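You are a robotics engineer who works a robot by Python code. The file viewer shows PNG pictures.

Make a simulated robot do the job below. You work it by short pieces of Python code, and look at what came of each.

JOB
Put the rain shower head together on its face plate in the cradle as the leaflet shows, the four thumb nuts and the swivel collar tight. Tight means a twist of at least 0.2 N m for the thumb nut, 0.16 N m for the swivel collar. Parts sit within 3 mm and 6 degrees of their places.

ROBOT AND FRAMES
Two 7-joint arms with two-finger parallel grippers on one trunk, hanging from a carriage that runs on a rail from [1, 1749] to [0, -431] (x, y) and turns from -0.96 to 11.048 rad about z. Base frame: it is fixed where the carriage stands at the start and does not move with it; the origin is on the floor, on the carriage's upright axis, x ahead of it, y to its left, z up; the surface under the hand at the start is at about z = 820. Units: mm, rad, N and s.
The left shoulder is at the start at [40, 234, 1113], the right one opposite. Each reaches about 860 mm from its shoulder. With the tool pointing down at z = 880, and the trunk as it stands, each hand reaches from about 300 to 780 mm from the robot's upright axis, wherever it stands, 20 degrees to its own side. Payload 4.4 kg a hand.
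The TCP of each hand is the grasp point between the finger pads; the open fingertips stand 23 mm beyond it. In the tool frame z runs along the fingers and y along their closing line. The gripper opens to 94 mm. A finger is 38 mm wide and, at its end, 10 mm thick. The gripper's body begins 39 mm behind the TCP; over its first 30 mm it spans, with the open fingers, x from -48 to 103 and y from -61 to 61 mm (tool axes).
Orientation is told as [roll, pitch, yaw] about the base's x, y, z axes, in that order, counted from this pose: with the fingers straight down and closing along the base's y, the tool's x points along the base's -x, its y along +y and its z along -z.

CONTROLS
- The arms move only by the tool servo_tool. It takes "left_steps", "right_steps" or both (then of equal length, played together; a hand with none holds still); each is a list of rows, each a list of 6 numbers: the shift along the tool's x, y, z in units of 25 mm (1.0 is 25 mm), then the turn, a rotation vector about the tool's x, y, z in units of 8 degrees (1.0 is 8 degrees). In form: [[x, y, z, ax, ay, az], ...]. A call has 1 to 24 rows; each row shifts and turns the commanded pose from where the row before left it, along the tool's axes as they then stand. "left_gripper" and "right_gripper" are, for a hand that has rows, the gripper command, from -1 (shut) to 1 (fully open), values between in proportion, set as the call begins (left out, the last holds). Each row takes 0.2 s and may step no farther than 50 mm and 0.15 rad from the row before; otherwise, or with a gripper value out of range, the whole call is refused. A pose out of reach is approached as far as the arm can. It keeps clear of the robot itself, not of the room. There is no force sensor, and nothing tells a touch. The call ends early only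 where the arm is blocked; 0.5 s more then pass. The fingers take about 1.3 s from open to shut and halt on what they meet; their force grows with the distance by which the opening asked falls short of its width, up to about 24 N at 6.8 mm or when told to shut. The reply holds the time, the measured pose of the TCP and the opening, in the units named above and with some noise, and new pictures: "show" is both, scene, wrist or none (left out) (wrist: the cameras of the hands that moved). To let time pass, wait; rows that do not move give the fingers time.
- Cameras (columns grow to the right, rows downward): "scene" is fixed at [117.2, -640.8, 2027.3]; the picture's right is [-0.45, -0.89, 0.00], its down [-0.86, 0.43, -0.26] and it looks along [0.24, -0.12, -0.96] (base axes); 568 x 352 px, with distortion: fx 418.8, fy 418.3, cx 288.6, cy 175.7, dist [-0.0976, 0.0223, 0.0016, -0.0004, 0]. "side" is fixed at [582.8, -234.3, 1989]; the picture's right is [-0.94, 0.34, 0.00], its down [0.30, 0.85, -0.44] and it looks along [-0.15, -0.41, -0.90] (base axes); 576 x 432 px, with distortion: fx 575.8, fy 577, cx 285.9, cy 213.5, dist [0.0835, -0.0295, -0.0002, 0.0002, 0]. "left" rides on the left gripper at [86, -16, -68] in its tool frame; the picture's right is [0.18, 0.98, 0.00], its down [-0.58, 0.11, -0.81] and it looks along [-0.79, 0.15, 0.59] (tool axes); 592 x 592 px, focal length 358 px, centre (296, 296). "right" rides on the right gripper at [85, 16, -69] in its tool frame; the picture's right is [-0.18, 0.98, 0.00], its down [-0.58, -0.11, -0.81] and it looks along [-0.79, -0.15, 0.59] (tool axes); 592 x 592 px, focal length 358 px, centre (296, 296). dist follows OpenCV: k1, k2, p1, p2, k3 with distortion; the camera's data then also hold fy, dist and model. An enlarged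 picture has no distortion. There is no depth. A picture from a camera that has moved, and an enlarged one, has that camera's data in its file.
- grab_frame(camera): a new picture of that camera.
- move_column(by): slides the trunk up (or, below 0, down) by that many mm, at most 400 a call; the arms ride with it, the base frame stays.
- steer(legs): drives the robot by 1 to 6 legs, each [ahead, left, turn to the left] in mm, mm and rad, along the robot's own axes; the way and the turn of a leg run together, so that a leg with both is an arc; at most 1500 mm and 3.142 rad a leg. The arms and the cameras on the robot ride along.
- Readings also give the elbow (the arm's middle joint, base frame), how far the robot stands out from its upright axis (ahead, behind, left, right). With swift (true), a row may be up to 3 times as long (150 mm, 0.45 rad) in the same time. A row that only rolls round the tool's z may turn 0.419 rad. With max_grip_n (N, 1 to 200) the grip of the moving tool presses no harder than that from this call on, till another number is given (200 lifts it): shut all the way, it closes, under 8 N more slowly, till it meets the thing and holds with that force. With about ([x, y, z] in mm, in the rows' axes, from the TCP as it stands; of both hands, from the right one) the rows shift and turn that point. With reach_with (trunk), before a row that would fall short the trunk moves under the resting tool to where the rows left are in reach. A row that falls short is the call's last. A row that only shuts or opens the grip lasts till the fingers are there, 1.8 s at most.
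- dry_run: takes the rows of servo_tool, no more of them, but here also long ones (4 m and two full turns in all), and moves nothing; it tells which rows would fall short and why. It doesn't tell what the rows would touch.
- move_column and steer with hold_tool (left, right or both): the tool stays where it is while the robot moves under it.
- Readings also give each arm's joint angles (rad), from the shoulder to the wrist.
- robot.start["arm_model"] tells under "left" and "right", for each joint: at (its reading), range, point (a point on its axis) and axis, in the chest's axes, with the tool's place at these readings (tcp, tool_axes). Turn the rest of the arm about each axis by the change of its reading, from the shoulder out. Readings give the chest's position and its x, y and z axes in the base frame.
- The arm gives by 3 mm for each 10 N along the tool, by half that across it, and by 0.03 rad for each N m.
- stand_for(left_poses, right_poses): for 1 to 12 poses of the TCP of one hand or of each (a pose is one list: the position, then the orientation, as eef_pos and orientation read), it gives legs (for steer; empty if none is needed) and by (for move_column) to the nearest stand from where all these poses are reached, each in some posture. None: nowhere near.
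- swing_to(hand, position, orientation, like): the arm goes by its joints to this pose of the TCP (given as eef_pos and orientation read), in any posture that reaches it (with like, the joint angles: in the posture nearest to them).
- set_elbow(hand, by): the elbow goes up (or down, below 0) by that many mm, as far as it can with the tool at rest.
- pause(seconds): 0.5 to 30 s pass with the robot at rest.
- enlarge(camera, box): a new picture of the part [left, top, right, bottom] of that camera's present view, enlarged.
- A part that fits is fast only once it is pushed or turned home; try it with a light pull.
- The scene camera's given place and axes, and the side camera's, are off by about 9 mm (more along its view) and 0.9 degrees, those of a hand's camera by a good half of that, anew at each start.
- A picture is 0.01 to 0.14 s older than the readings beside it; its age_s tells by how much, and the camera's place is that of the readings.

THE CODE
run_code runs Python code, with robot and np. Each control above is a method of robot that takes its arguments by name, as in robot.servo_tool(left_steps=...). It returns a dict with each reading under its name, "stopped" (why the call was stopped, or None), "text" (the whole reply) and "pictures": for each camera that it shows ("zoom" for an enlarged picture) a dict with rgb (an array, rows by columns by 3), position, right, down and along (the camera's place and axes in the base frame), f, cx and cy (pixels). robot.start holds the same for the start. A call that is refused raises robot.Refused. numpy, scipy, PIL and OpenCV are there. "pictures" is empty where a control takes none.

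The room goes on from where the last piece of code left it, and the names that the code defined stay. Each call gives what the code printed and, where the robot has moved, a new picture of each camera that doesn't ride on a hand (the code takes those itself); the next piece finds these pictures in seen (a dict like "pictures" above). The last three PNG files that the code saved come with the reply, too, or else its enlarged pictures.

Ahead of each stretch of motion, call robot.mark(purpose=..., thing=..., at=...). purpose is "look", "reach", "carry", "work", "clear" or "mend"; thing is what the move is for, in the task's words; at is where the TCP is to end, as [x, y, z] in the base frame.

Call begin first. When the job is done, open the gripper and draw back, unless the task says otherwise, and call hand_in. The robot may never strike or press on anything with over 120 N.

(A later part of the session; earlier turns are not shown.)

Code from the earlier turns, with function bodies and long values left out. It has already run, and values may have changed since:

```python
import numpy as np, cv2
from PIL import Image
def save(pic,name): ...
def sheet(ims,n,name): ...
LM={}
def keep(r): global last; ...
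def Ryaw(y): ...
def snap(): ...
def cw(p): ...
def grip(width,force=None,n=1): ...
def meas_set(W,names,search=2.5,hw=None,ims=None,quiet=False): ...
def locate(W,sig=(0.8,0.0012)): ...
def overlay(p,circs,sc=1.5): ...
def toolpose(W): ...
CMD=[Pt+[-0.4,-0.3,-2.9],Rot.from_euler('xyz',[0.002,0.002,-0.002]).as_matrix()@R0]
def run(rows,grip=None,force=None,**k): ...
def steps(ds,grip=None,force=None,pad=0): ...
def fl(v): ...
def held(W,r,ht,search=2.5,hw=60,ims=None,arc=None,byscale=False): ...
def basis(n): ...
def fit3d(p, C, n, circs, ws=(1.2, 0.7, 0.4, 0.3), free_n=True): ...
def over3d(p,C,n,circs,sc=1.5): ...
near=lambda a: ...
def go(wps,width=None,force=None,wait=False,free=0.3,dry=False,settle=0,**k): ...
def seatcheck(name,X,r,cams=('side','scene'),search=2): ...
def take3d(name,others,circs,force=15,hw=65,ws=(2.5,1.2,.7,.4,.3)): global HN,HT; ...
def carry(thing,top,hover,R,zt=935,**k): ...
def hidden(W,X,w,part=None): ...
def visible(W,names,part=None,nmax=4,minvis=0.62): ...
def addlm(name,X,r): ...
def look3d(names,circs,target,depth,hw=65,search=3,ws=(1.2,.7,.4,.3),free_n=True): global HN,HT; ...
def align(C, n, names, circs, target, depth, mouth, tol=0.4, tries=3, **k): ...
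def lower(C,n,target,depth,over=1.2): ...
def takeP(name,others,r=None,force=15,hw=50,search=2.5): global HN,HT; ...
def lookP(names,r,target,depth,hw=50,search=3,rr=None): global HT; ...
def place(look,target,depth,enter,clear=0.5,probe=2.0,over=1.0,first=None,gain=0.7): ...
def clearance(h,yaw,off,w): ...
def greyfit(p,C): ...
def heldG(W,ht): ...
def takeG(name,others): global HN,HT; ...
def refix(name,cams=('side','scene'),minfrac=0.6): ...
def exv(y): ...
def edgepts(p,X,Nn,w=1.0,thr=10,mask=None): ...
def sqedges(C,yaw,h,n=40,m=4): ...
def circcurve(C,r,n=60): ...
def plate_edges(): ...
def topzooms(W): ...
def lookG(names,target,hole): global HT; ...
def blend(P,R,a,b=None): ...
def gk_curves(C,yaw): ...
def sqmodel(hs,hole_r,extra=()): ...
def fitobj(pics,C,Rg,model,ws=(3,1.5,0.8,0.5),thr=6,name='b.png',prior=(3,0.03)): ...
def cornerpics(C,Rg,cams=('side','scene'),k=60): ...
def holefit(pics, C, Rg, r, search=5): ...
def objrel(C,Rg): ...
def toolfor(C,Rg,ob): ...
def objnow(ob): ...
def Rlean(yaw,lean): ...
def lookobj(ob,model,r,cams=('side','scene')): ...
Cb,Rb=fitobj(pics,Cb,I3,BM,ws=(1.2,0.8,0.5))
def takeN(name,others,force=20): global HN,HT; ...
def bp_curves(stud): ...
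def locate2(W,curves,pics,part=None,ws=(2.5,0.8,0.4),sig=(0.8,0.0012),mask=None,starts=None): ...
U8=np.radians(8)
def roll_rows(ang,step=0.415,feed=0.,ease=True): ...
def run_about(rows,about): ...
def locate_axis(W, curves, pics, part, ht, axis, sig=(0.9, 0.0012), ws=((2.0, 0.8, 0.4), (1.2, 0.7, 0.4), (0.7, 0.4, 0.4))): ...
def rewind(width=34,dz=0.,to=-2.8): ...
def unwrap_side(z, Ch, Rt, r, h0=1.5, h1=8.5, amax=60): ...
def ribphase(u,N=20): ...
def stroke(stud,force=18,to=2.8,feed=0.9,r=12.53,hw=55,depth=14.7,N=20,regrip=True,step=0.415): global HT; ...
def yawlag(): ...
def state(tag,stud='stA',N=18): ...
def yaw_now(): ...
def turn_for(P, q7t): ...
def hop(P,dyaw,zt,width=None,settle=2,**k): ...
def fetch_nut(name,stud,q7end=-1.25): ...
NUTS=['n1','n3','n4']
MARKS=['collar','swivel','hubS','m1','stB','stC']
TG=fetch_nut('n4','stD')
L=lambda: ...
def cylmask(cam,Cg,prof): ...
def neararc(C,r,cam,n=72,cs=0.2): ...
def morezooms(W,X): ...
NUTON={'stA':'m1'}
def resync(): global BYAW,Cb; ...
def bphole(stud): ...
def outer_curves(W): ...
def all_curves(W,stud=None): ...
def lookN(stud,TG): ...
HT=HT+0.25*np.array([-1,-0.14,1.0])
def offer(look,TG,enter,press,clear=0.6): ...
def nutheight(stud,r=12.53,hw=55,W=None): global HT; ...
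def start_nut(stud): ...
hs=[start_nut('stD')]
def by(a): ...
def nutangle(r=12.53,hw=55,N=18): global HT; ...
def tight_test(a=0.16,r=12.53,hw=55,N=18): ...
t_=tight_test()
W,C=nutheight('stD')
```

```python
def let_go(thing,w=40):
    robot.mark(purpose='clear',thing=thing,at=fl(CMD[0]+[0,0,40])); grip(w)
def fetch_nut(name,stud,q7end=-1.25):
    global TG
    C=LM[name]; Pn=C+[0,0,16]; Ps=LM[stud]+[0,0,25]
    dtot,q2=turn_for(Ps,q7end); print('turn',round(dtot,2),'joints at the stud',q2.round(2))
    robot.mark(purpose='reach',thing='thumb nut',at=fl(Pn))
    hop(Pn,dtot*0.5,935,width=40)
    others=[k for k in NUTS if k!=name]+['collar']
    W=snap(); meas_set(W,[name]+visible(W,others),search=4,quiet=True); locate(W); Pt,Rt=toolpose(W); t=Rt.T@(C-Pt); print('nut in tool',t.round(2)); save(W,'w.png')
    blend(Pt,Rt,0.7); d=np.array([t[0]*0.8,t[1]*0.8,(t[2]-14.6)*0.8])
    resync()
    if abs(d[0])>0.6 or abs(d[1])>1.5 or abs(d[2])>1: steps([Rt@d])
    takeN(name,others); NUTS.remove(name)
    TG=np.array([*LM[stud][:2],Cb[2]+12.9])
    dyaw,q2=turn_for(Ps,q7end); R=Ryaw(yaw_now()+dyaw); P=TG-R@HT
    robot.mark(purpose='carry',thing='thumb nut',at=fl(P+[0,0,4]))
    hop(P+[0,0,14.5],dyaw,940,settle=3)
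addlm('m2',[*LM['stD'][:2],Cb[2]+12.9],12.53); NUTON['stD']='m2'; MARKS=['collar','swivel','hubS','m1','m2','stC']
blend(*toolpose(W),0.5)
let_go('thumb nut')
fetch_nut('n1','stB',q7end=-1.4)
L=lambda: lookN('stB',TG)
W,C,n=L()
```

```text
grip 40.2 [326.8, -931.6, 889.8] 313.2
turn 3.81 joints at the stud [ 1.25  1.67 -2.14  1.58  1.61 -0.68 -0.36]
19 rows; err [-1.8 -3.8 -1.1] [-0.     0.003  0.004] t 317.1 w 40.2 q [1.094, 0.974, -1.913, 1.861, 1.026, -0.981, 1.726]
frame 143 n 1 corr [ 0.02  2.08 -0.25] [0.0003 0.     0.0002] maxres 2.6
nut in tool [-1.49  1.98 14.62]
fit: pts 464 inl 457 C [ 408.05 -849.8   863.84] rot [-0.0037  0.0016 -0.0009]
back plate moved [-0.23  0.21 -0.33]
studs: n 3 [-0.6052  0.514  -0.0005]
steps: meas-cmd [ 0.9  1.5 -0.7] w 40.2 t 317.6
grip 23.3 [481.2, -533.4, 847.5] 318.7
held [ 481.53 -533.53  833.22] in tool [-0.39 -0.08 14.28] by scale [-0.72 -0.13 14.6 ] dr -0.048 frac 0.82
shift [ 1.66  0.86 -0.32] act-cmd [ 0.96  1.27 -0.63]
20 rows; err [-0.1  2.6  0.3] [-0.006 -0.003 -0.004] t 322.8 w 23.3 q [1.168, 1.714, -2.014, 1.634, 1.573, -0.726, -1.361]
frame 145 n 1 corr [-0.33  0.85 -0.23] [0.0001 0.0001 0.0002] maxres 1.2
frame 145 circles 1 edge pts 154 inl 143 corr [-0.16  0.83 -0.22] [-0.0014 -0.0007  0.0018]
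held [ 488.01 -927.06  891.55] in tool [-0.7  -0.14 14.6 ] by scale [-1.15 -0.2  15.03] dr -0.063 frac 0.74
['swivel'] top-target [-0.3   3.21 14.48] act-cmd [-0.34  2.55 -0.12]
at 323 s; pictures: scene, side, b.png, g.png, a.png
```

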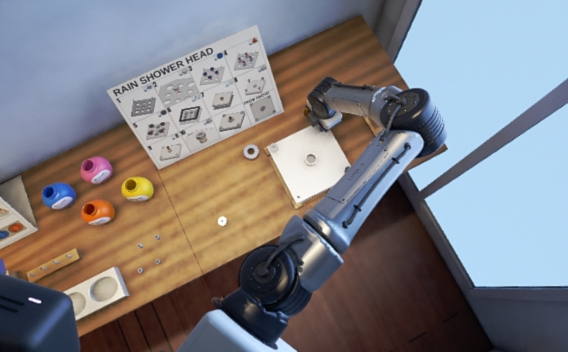

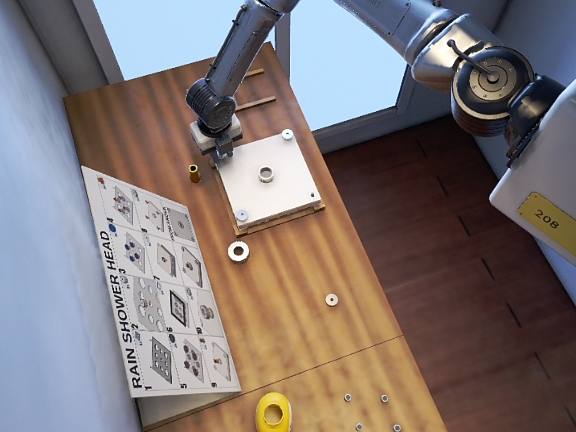

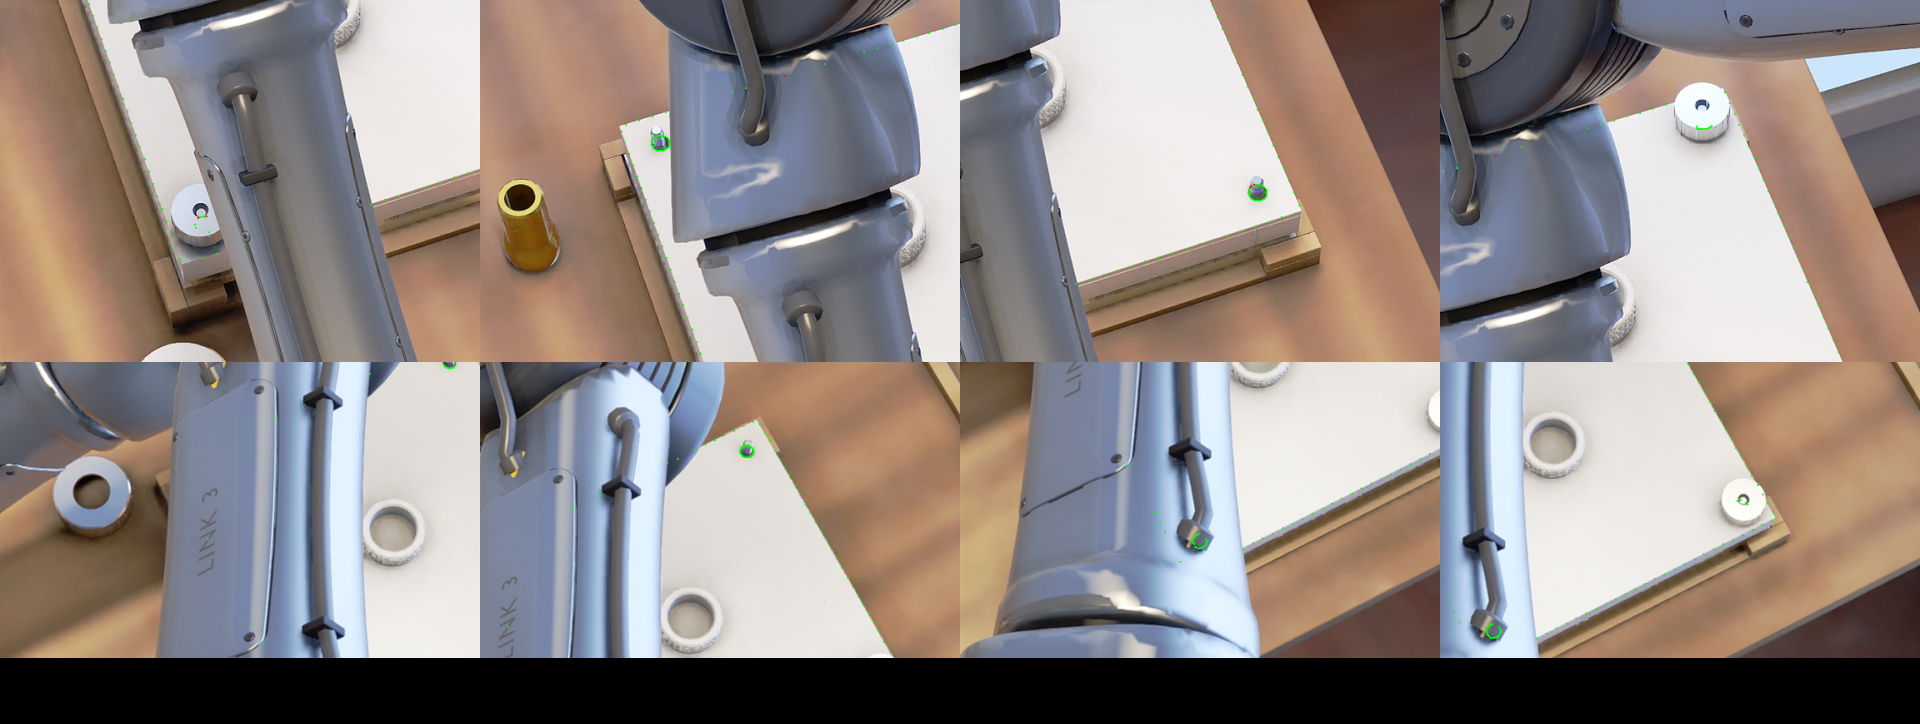

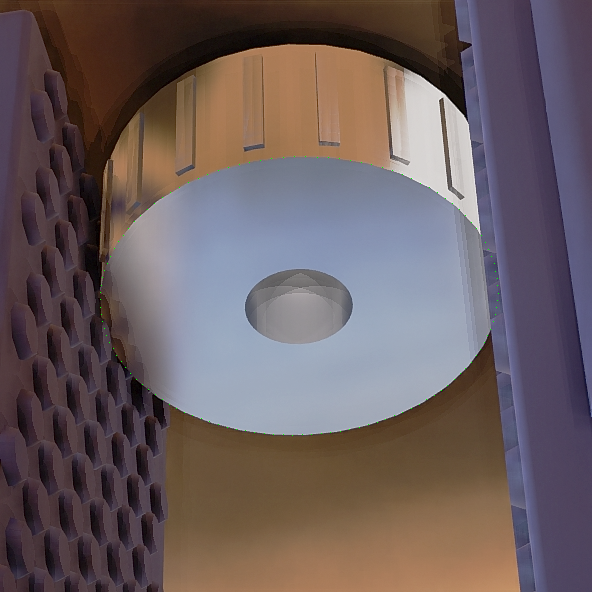

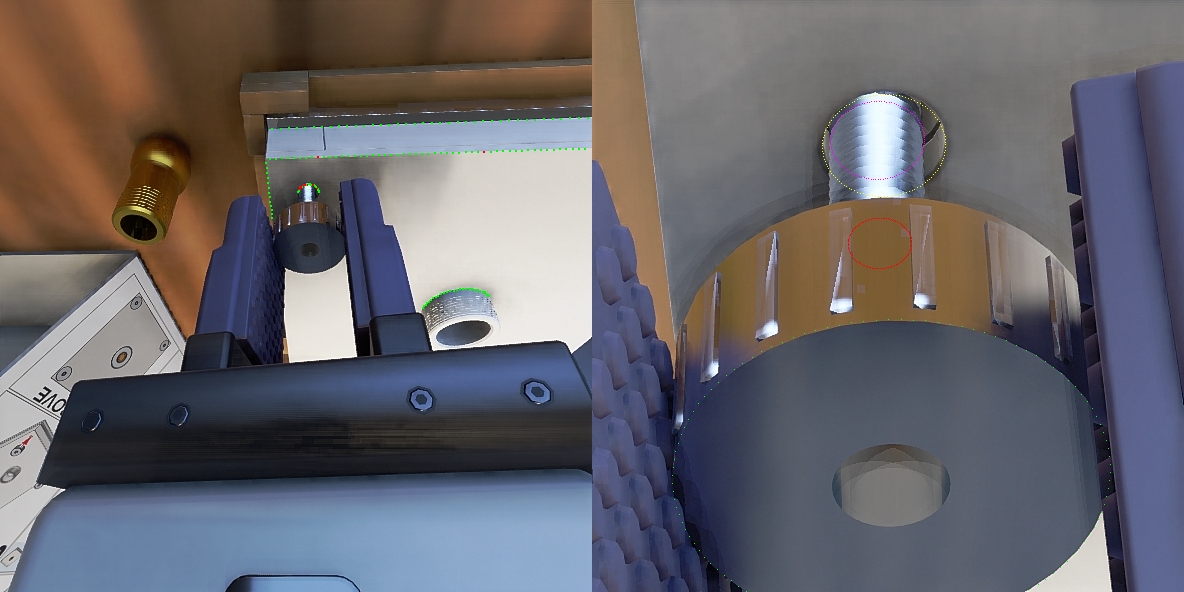

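```python
import inspect
robot.mark(purpose='carry',thing='thumb nut',at=fl(TG+[0,0,14.6+4]))
W,C,n=offer(L,TG,10,2.7)
```

```text
frame 146 n 1 corr [-0.33  0.85 -0.23] [0.0001 0.0001 0.0002] maxres 1.2
frame 146 circles 1 edge pts 154 inl 144 corr [-0.16  0.83 -0.22] [-0.0014 -0.0007  0.0018]
held [ 488.01 -927.06  891.55] in tool [-0.7  -0.14 14.6 ] by scale [-1.15 -0.2  15.03] dr -0.062 frac 0.72
['swivel'] top-target [-0.3   3.21 14.48] act-cmd [-0.34  2.55 -0.12]
steps: meas-cmd [0.1 0.6 0.1] w 23.3 t 323.7
frame 147 n 1 corr [-0.82  0.34 -0.67] [-0.0001  0.0003  0.0002] maxres 1.0
frame 147 circles 1 edge pts 138 inl 124 corr [-1.09 -0.05 -0.24] [-0.0015 -0.0006  0.0007]
held [ 487.37 -930.03  887.83] in tool [-0.71 -0.14 14.6 ] by scale [-1.11 -0.19 14.99] dr -0.057 frac 0.72
['swivel'] top-target [-0.94  0.23 10.76] act-cmd [-1.    0.45 -0.29]
steps: meas-cmd [ 0.3 -0.4 -0.7] w 23.3 t 324.4
frame 148 n 1 corr [-0.27  0.83  0.12] [0.0002 0.     0.0002] maxres 1.0
frame 148 circles 1 edge pts 138 inl 119 corr [-0.5   0.38  0.59] [-0.0012 -0.0005  0.0007]
held [ 488.35 -930.49  887.78] in tool [-0.71 -0.13 14.6 ] by scale [-1.12 -0.19 14.99] dr -0.058 frac 0.71
['swivel'] top-target [ 0.04 -0.22 10.71] act-cmd [-0.22 -0.06 -0.19]
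steps: meas-cmd [1.5 0.  1.4] w 23.3 t 325.6
frame 149 n 1 corr [-1.21  0.25 -1.14] [-0.0002  0.0003  0.0003] maxres 1.5
frame 149 circles 1 edge pts 110 inl 107 corr [-1.43 -0.1  -0.57] [-0.0008  0.0017 -0.0005]
held [ 488.43 -930.31  880.65] in tool [-0.79 -0.14 14.6 ] by scale [-0.77 -0.14 14.59] dr 0.002 frac 0.75
['swivel'] top-target [ 0.12 -0.04  3.58] act-cmd [ 0.04 -0.11  0.79]
at 326 s; pictures: scene, side, a.png
```

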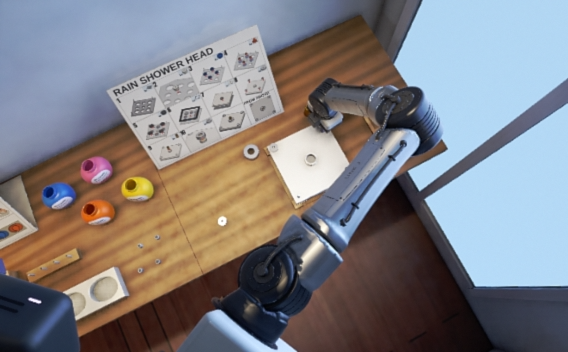

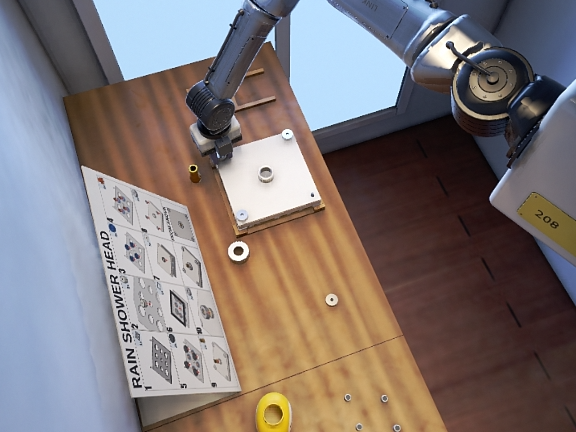

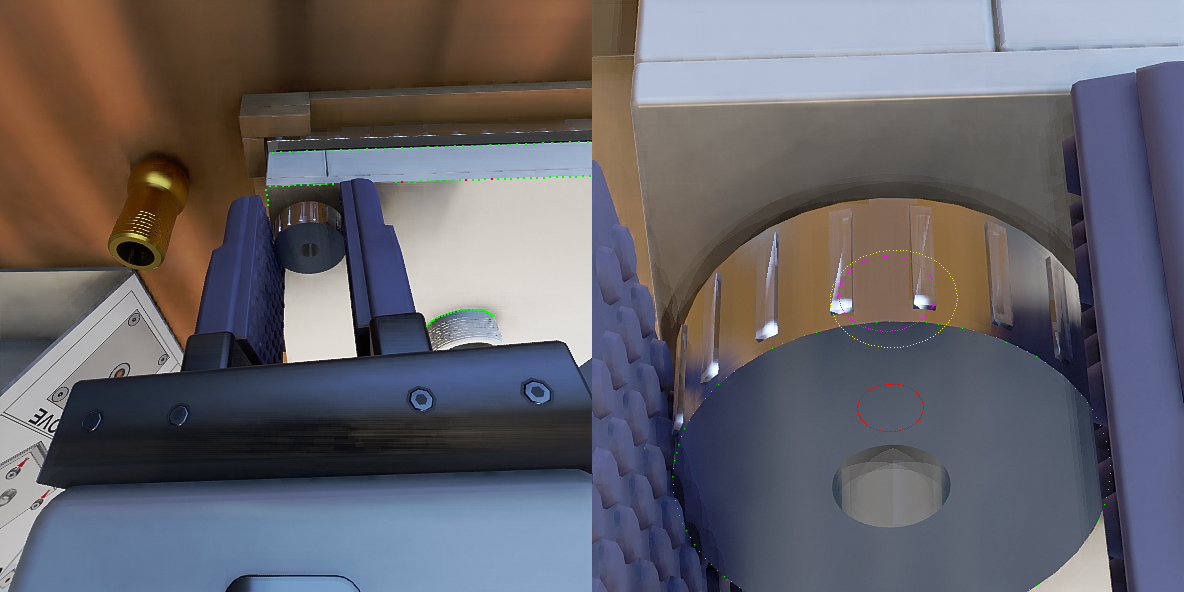

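```python
stud='stB'
hs=[start_nut(stud)]; print(hs)
```

```text
first stroke 4.24 [0.965, 1.691, -1.852, 1.611, 1.632, -0.689, 2.845] None
held [ 489.47 -930.79  879.6 ] in tool [-0.87 -0.14 14.6 ] by scale [-0.81 -0.13 14.55] dr 0.008 frac 0.82
frame 150 circles 0 edge pts 125 inl 107 corr [-1.1   0.43  1.43] [ 0.0004 -0.0015 -0.0002]
TOP over back plate 16.78 act-cmd [ 0.25 -0.04  2.1 ] []
steps: meas-cmd [ 1.1 -0.5 -0.9] w 23.3 t 328.9
rewound: q7 -2.847 w 33.5 t 333.1
held [ 490.21 -929.23  881.16] in tool [ 0.04  0.02 14.54] by scale [-0.38 -0.04 14.95] dr -0.06 frac 0.86
frame 151 circles 0 edge pts 150 inl 147 corr [-1.51 -1.04 -0.79] [ 0.0005 -0.0002  0.0025]
TOP over back plate 15.79 act-cmd [-0.49 -0.51 -0.19] []
[0.845, 1.707, -1.731, 1.63, 1.639, -0.688, -2.847]
[np.float64(15.78772430010406)]
at 333 s; pictures: scene, side, a.png
```

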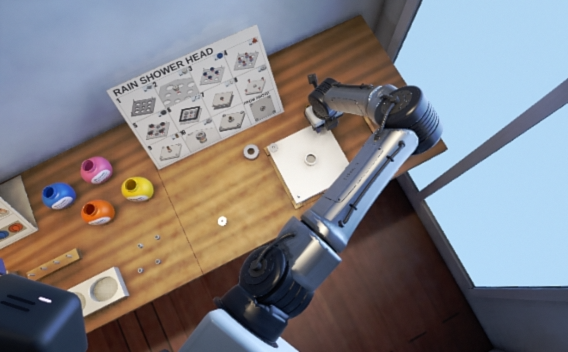

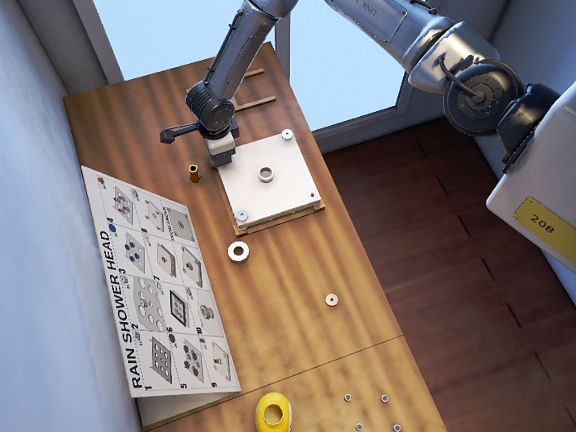

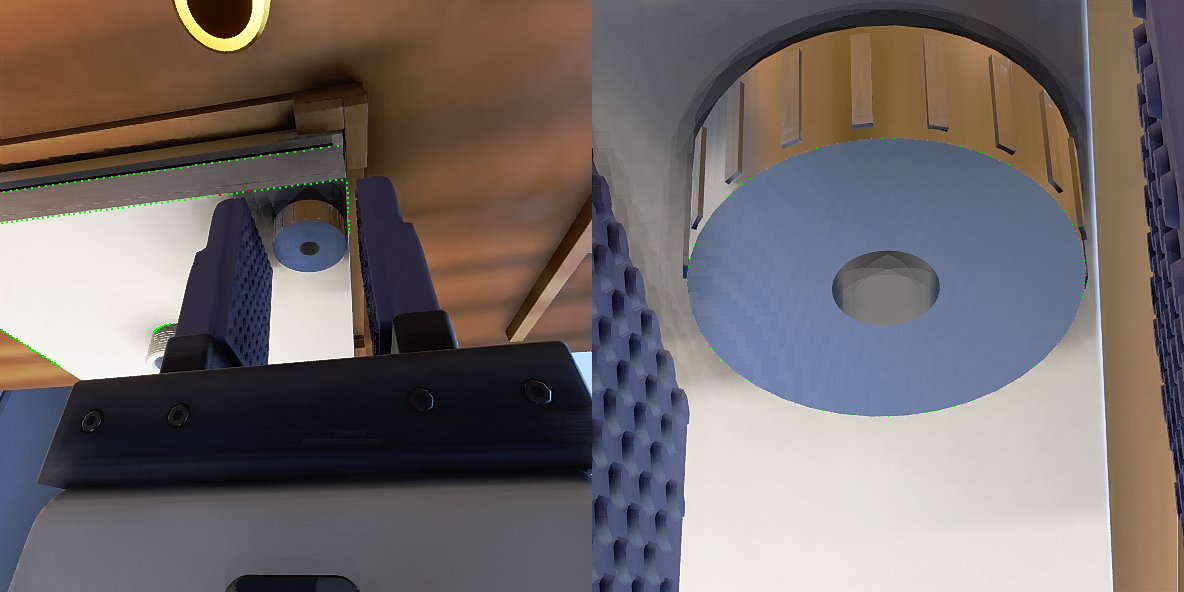

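```python
for i in range(2):
    rr,slip,lag=stroke(stud,N=18,to=2.85)
    if abs(slip)>4 or rr['stopped']: print('resistance'); break
    rewind(to=-2.85); W,C=nutheight(stud); hs.append(C[2]-Cb[2])
print(np.round(hs,2))
```

```text
grip 23.7 [490.2, -929.4, 895.8] 334.2
held [ 489.87 -929.36  880.85] in tool [-0.29 -0.07 14.95] by scale [-0.69 -0.12 15.34] dr -0.057 frac 0.76
held [ 488.63 -930.54  878.97] in tool [-0.71 -0.12 15.34] by scale [-0.72 -0.12 15.34] dr -0.001 frac 0.82
STROKE q7 -2.847 -> 2.848 yaw lag 0.0016 -> -0.0056 rib slip deg 0.6 [0.19 0.23] w 23.7 t 337.7 stopped None
rewound: q7 -2.862 w 33.4 t 341.9
held [ 488.94 -930.11  878.96] in tool [-0.83 -1.19 15.33] by scale [-1.06 -1.22 15.55] dr -0.032 frac 0.93
frame 154 circles 0 edge pts 136 inl 130 corr [-0.47 -0.34  1.31] [ 0.0001 -0.0019  0.0009]
TOP over back plate 15.72 act-cmd [ 0.34 -2.1   1.25] []
grip 23.9 [491.1, -930.5, 894.1] 343.6
held [ 489.71 -930.45  879.14] in tool [-1.4  -0.18 14.95] by scale [-1.03 -0.13 14.6 ] dr 0.053 frac 0.82
held [ 488.56 -930.6   878.11] in tool [-1.07 -0.09 14.6 ] by scale [-0.93 -0.07 14.47] dr 0.019 frac 0.82
STROKE q7 -2.854 -> 2.857 yaw lag 0.0016 -> -0.0056 rib slip deg 2.0 [0.2  0.25] w 23.9 t 347.0 stopped None
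rewound: q7 -2.854 w 33.6 t 351.2
held [ 487.65 -930.37  877.8 ] in tool [-1.71  1.08 14.6 ] by scale [-1.2   1.14 14.12] dr 0.072 frac 0.85
frame 157 circles 0 edge pts 134 inl 132 corr [ 0.11 -0.06  0.72] [-0.0006 -0.0013  0.0003]
TOP over back plate 14.72 act-cmd [ 1.32 -1.28  0.31] []
[15.79 15.72 14.72]
at 351 s; pictures: scene, side, ribs.png, a.png
```

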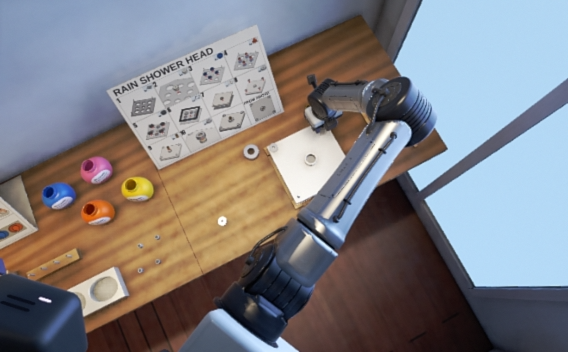

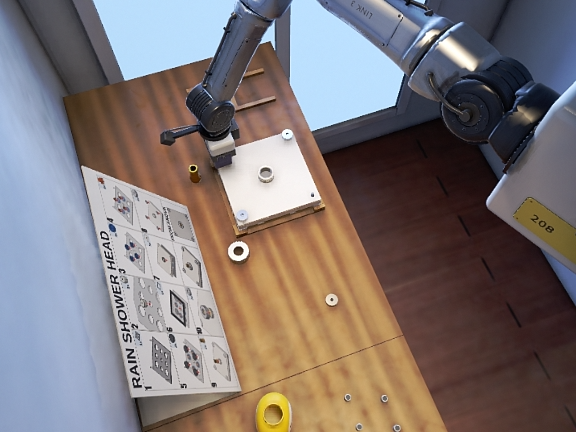

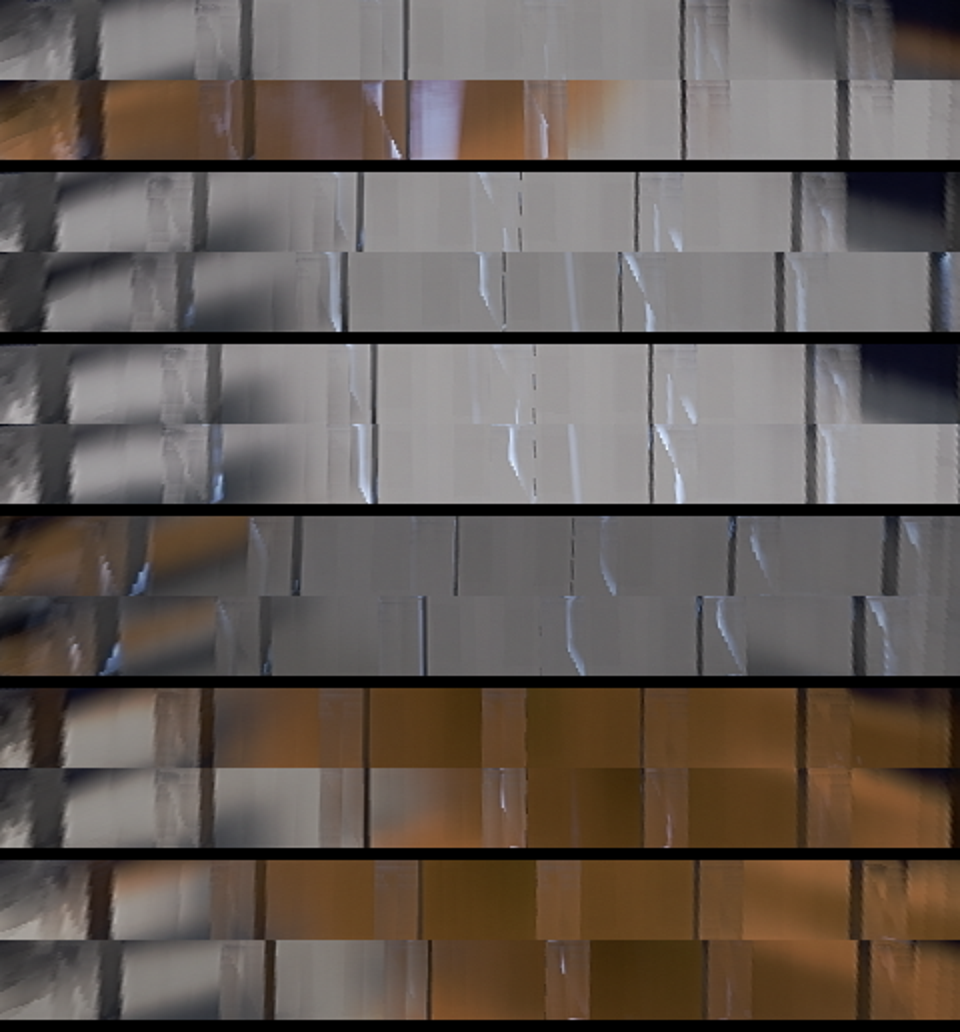

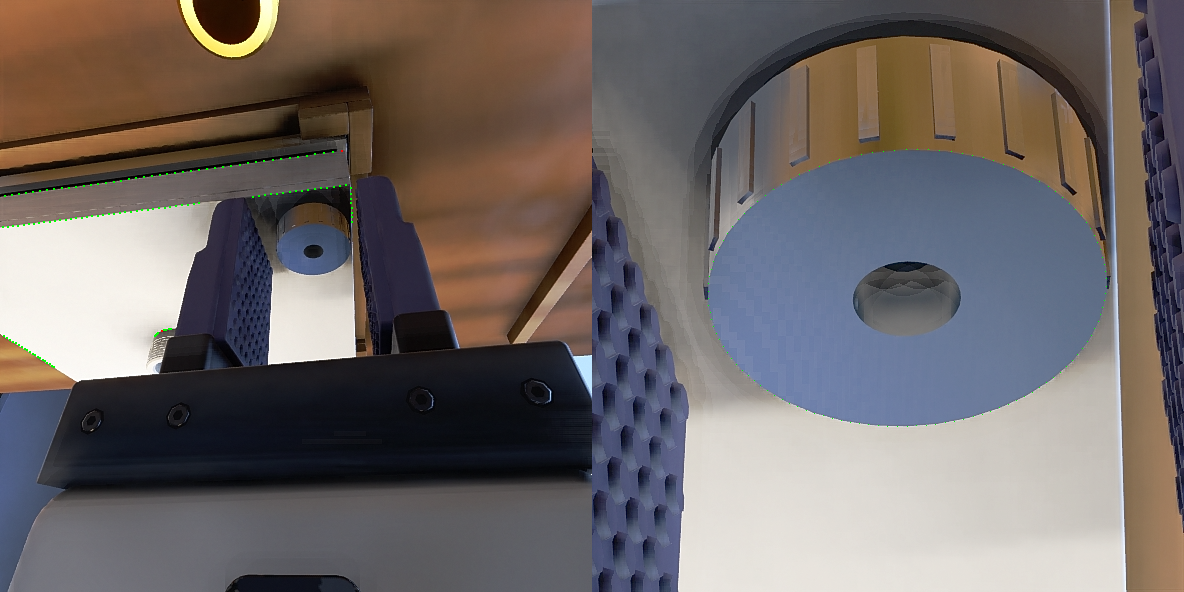

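```python
print(last['right_elbow'],last['stands out'],last['right_joint angles'])
rr,slip,lag=stroke(stud,N=18,to=2.85)
if abs(slip)>4 or rr['stopped']: print('resistance')
else:
    rewind(to=-2.85); W,C=nutheight(stud); hs.append(C[2]-Cb[2])
print(np.round(hs,2),last['right_elbow'],last['stands out'],last['right_joint angles'])
```

```text
[301.4, -958.8, 1317.5] [639.0, 94.0, 493.0, 739.0] [0.34, 1.703, -1.307, 1.628, 1.703, -0.607, -2.854]
grip 23.7 [489.7, -930.4, 892.9] 352.7
held [ 489.31 -930.33  878.37] in tool [-0.39 -0.15 14.52] by scale [-0.09 -0.11 14.23] dr 0.044 frac 0.78
held [ 489.11 -929.81  877.57] in tool [-0.1  -0.11 14.23] by scale [-0.04 -0.1  14.17] dr 0.009 frac 0.75
STROKE q7 -2.855 -> 2.834 yaw lag 0.0006 -> -0.0026 rib slip deg 0.8 [0.2  0.25] w 23.7 t 356.1 stopped None
rewound: q7 -2.848 w 33.9 t 360.3
held [ 490.   -929.14  877.57] in tool [ 0.96  1.01 14.23] by scale [ 0.52  0.95 14.66] dr -0.063 frac 0.94
frame 160 circles 0 edge pts 139 inl 124 corr [-1.38 -1.25  0.72] [-0.0006 -0.0015  0.0017]
TOP over back plate 13.56 act-cmd [ 0.36 -0.77  0.18] []
[15.79 15.72 14.72 13.56] [304.8, -958.0, 1320.6] [639.0, 94.0, 493.0, 742.0] [0.258, 1.709, -1.244, 1.627, 1.73, -0.588, -2.848]
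at 360 s; pictures: scene, side, ribs.png, a.png
```

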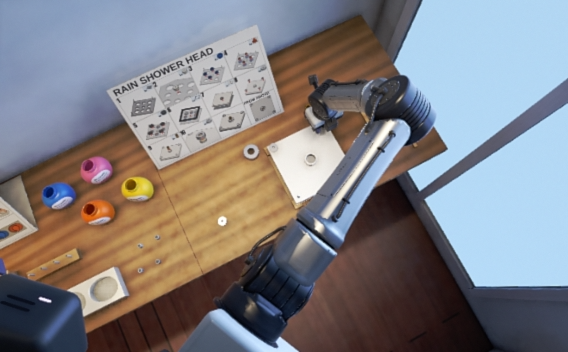

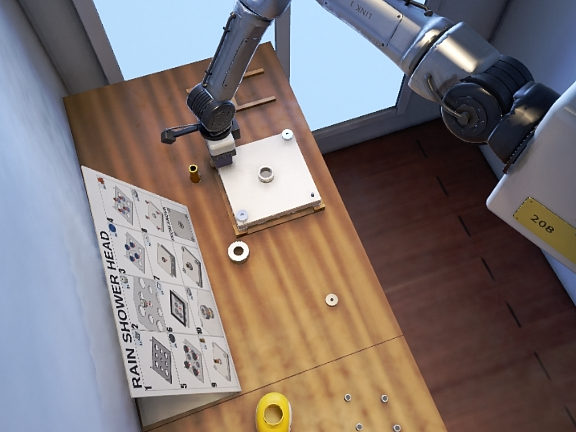

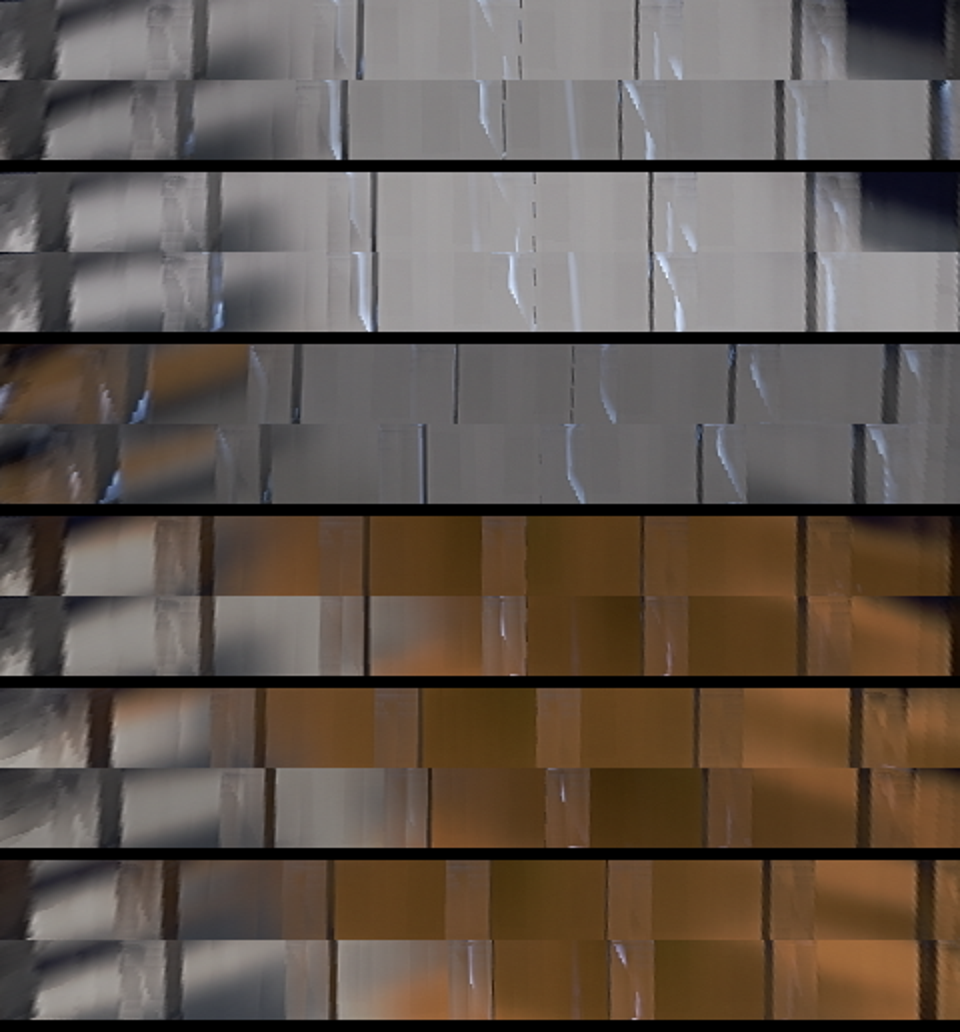

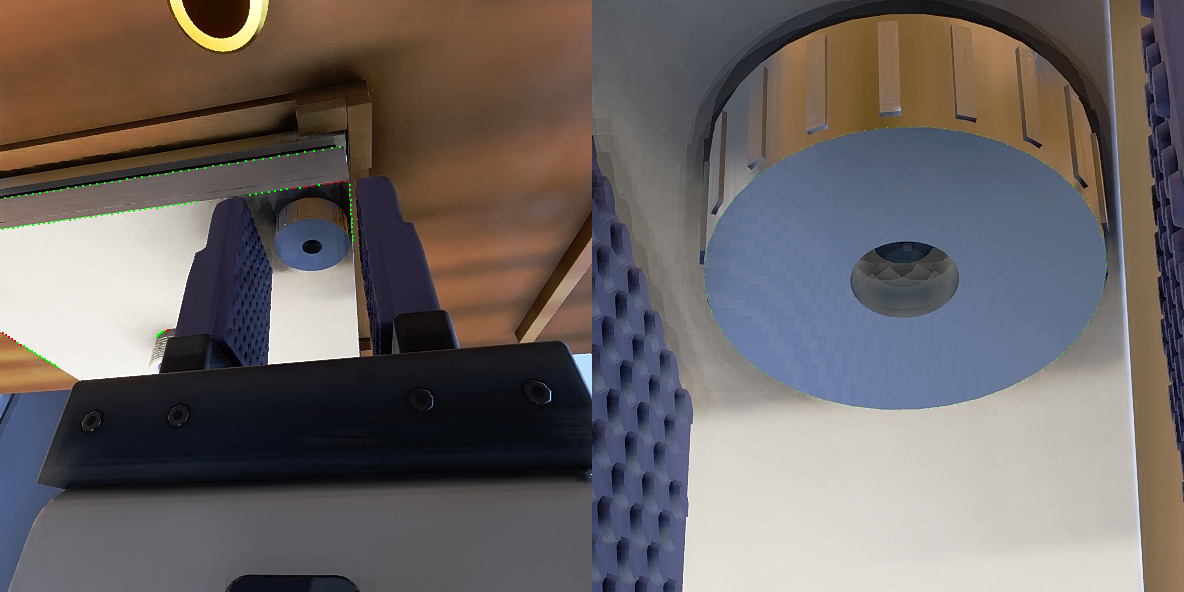

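```python
rr,slip,lag=stroke(stud,N=18,to=by(5.25),force=200,feed=0.7)
ok=tight_test(); print(ok)
W,C=nutheight(stud)
```

```text
grip 23.9 [488.4, -929.7, 890.7] 361.7
held [ 489.   -929.43  876.01] in tool [ 0.62 -0.18 14.69] by scale [ 0.84 -0.15 14.47] dr 0.032 frac 0.78
held [ 488.92 -931.16  876.73] in tool [-0.7  -0.23 14.48] by scale [ 0.1  -0.12 13.72] dr 0.114 frac 0.86
STROKE q7 -2.85 -> 2.402 yaw lag -0.0024 -> 0.0074 rib slip deg -1.4 [0.2  0.22] w 23.3 t 365.2 stopped None
held [ 488.93 -931.16  876.73] in tool [-0.7  -0.22 14.48] by scale [ 0.09 -0.11 13.72] dr 0.114 frac 0.86
held [ 489.45 -930.52  877.48] in tool [ 0.13 -0.13 13.72] by scale [ 0.03 -0.14 13.82] dr -0.016 frac 0.88
TEST hand turned 9.2 deg, pads slipped -0.1 deg; q7 2.553 lag 0.0104
False
held [ 489.37 -930.6   877.38] in tool [ 0.03 -0.14 13.82] by scale [ 0.03 -0.14 13.82] dr 0.0 frac 0.89
frame 165 circles 1 edge pts 102 inl 83 corr [-1.44  0.36 -0.23] [ 0.0006 -0.0012  0.0017]
TOP over back plate 12.86 act-cmd [-0.02 -0.18 -0.68] ['swivel']
at 366 s; pictures: scene, side, n.png, ribs.png, a.png
```

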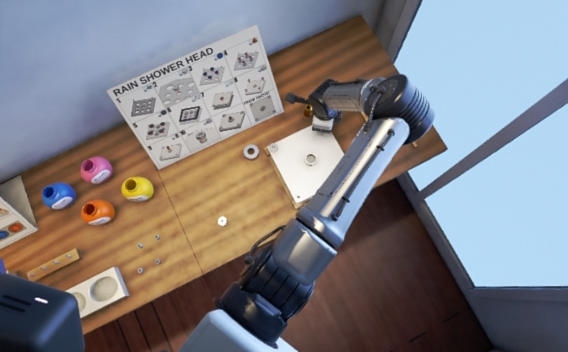

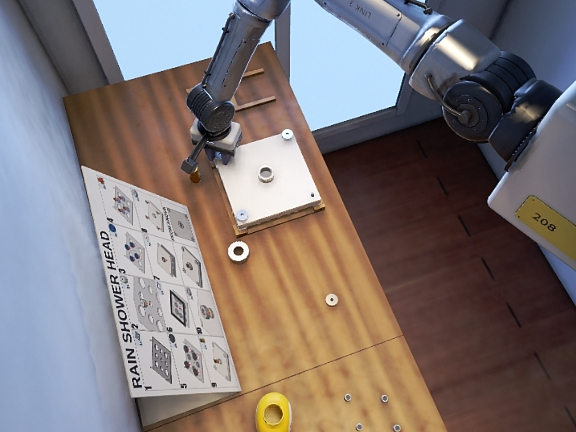

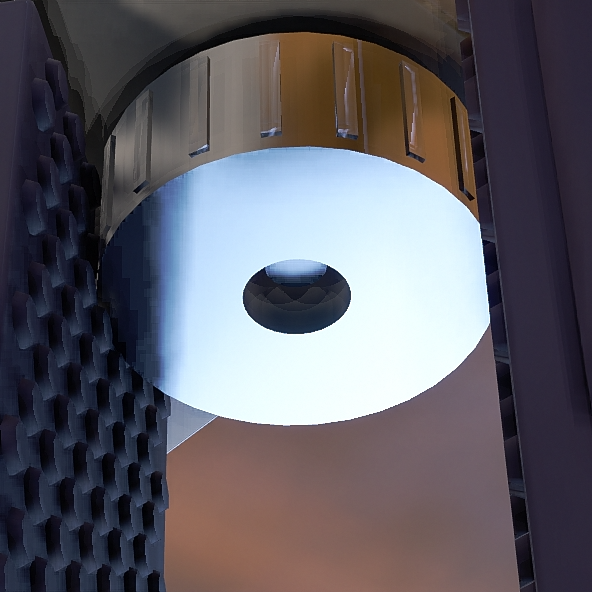

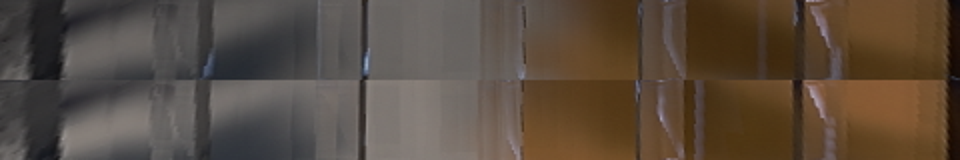

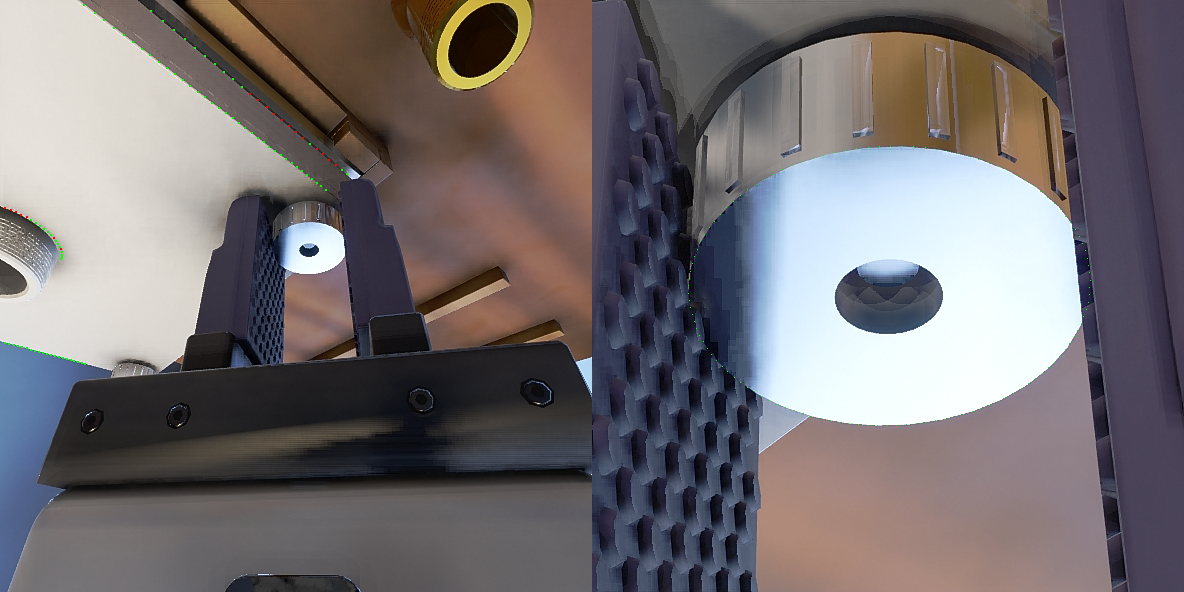

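```python
ok=tight_test(0.2); print(ok)
```

```text
held [ 489.37 -930.6   877.38] in tool [ 0.02 -0.14 13.82] by scale [ 0.02 -0.14 13.82] dr -0.0 frac 0.9
held [ 489.35 -930.53  877.28] in tool [-0.04 -0.13 13.82] by scale [ 0.01 -0.13 13.77] dr 0.007 frac 0.83
TEST hand turned 11.5 deg, pads slipped 1.9 deg; q7 2.756 lag 0.0114
False
at 367 s; pictures: scene, side, n.png, ribs.png
```

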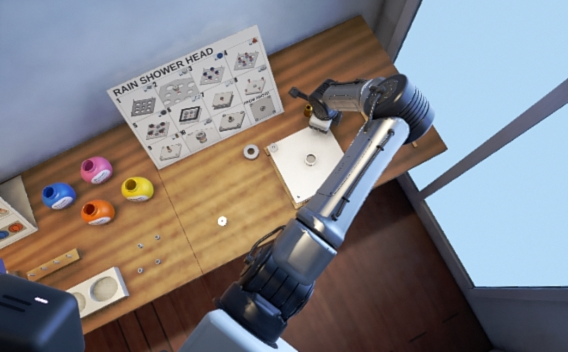

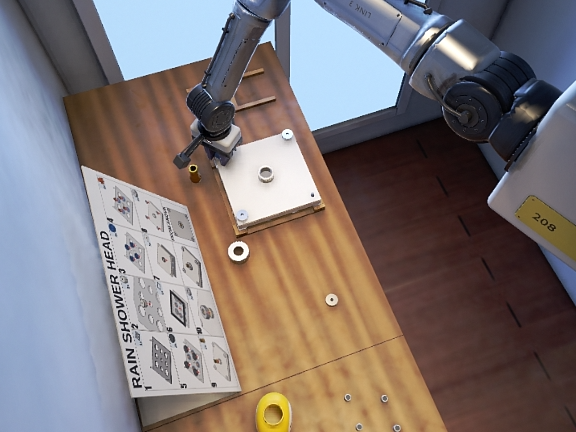

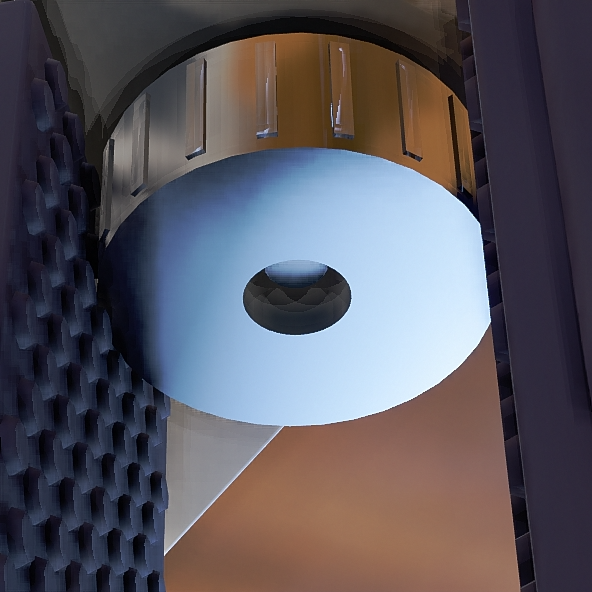

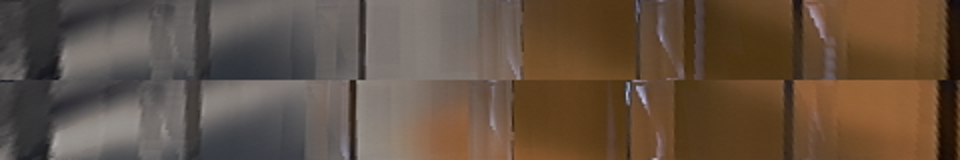

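```python
ok=tight_test(0.17); print(ok)
```

```text
held [ 489.39 -930.5   877.33] in tool [ 0.01 -0.13 13.77] by scale [ 0.01 -0.13 13.77] dr 0.0 frac 0.83
held [ 489.4  -930.44  877.33] in tool [-0.4  -0.14 13.77] by scale [-0.58 -0.17 13.95] dr -0.026 frac 0.79
TEST hand turned 9.7 deg, pads slipped 2.4 deg; q7 2.927 lag 0.0035
False
at 368 s; pictures: scene, side, n.png, ribs.png
```

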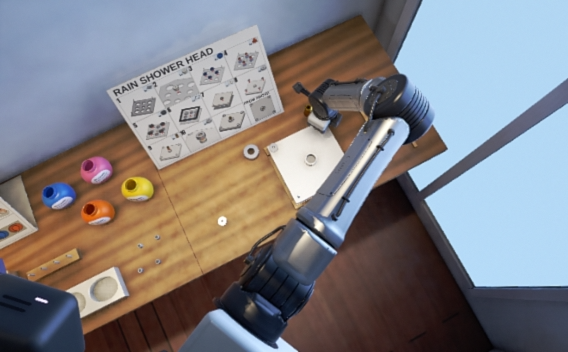

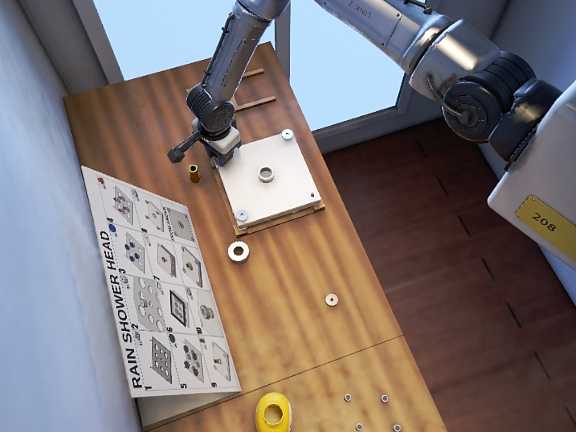

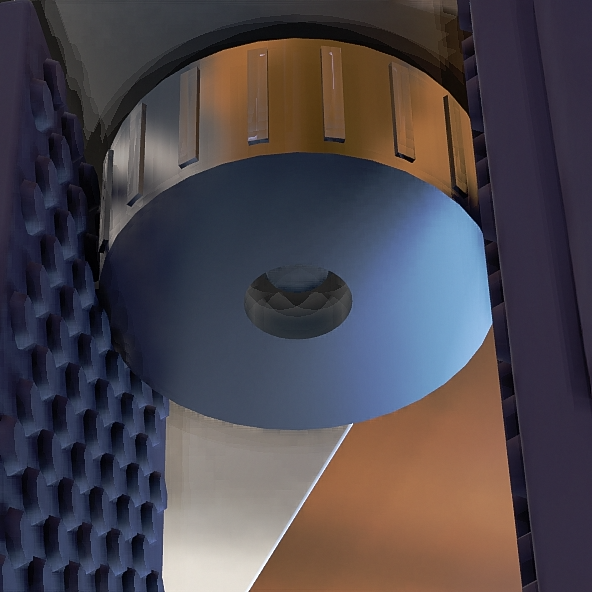

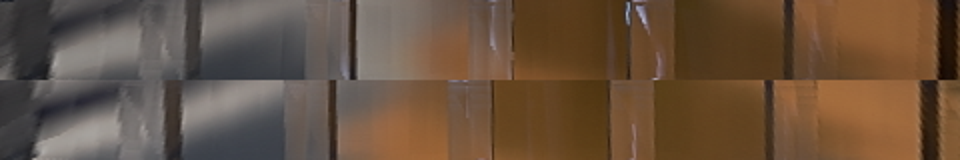

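```python
rewind(to=1.85); W,C=nutheight(stud)
rr,slip,lag=stroke(stud,N=18,to=by(0.6),force=200,feed=0.0,step=0.2,depth=14.2)
ok=tight_test(); print(ok)
```

```text
rewound: q7 1.845 w 33.7 t 369.9
held [ 489.   -930.94  876.45] in tool [ 1.44 -0.45 13.95] by scale [ 0.25 -0.62 15.12] dr -0.171 frac 1.0
frame 170 circles 1 edge pts 78 inl 75 corr [-0.53  1.64  1.79] [-0.0006  0.0017  0.0013]
TOP over back plate 12.97 act-cmd [ 0.73 -0.57  0.72] ['swivel']
grip 23.6 [489.1, -930.2, 890.2] 371.4
held [ 488.81 -930.33  875.73] in tool [-0.15 -0.25 14.47] by scale [ 0.65 -0.14 13.7 ] dr 0.116 frac 0.82
held [ 488.34 -930.82  877.1 ] in tool [-0.6  -0.06 13.7 ] by scale [-0.53 -0.05 13.63] dr 0.01 frac 0.81
STROKE q7 1.848 -> 2.429 yaw lag -0.0006 -> 0.0105 rib slip deg -9.8 [0.23 0.24] w 23.7 t 372.4 stopped None
held [ 488.34 -930.82  877.1 ] in tool [-0.6  -0.06 13.7 ] by scale [-0.52 -0.05 13.62] dr 0.012 frac 0.81
held [ 488.51 -930.86  874.98] in tool [ 1.1  -0.14 13.62] by scale [ 1.01 -0.15 13.71] dr -0.013 frac 0.83
TEST hand turned 9.2 deg, pads slipped 9.7 deg; q7 2.599 lag 0.0064
True
at 373 s; pictures: scene, side, a.png, n.png, ribs.png
```

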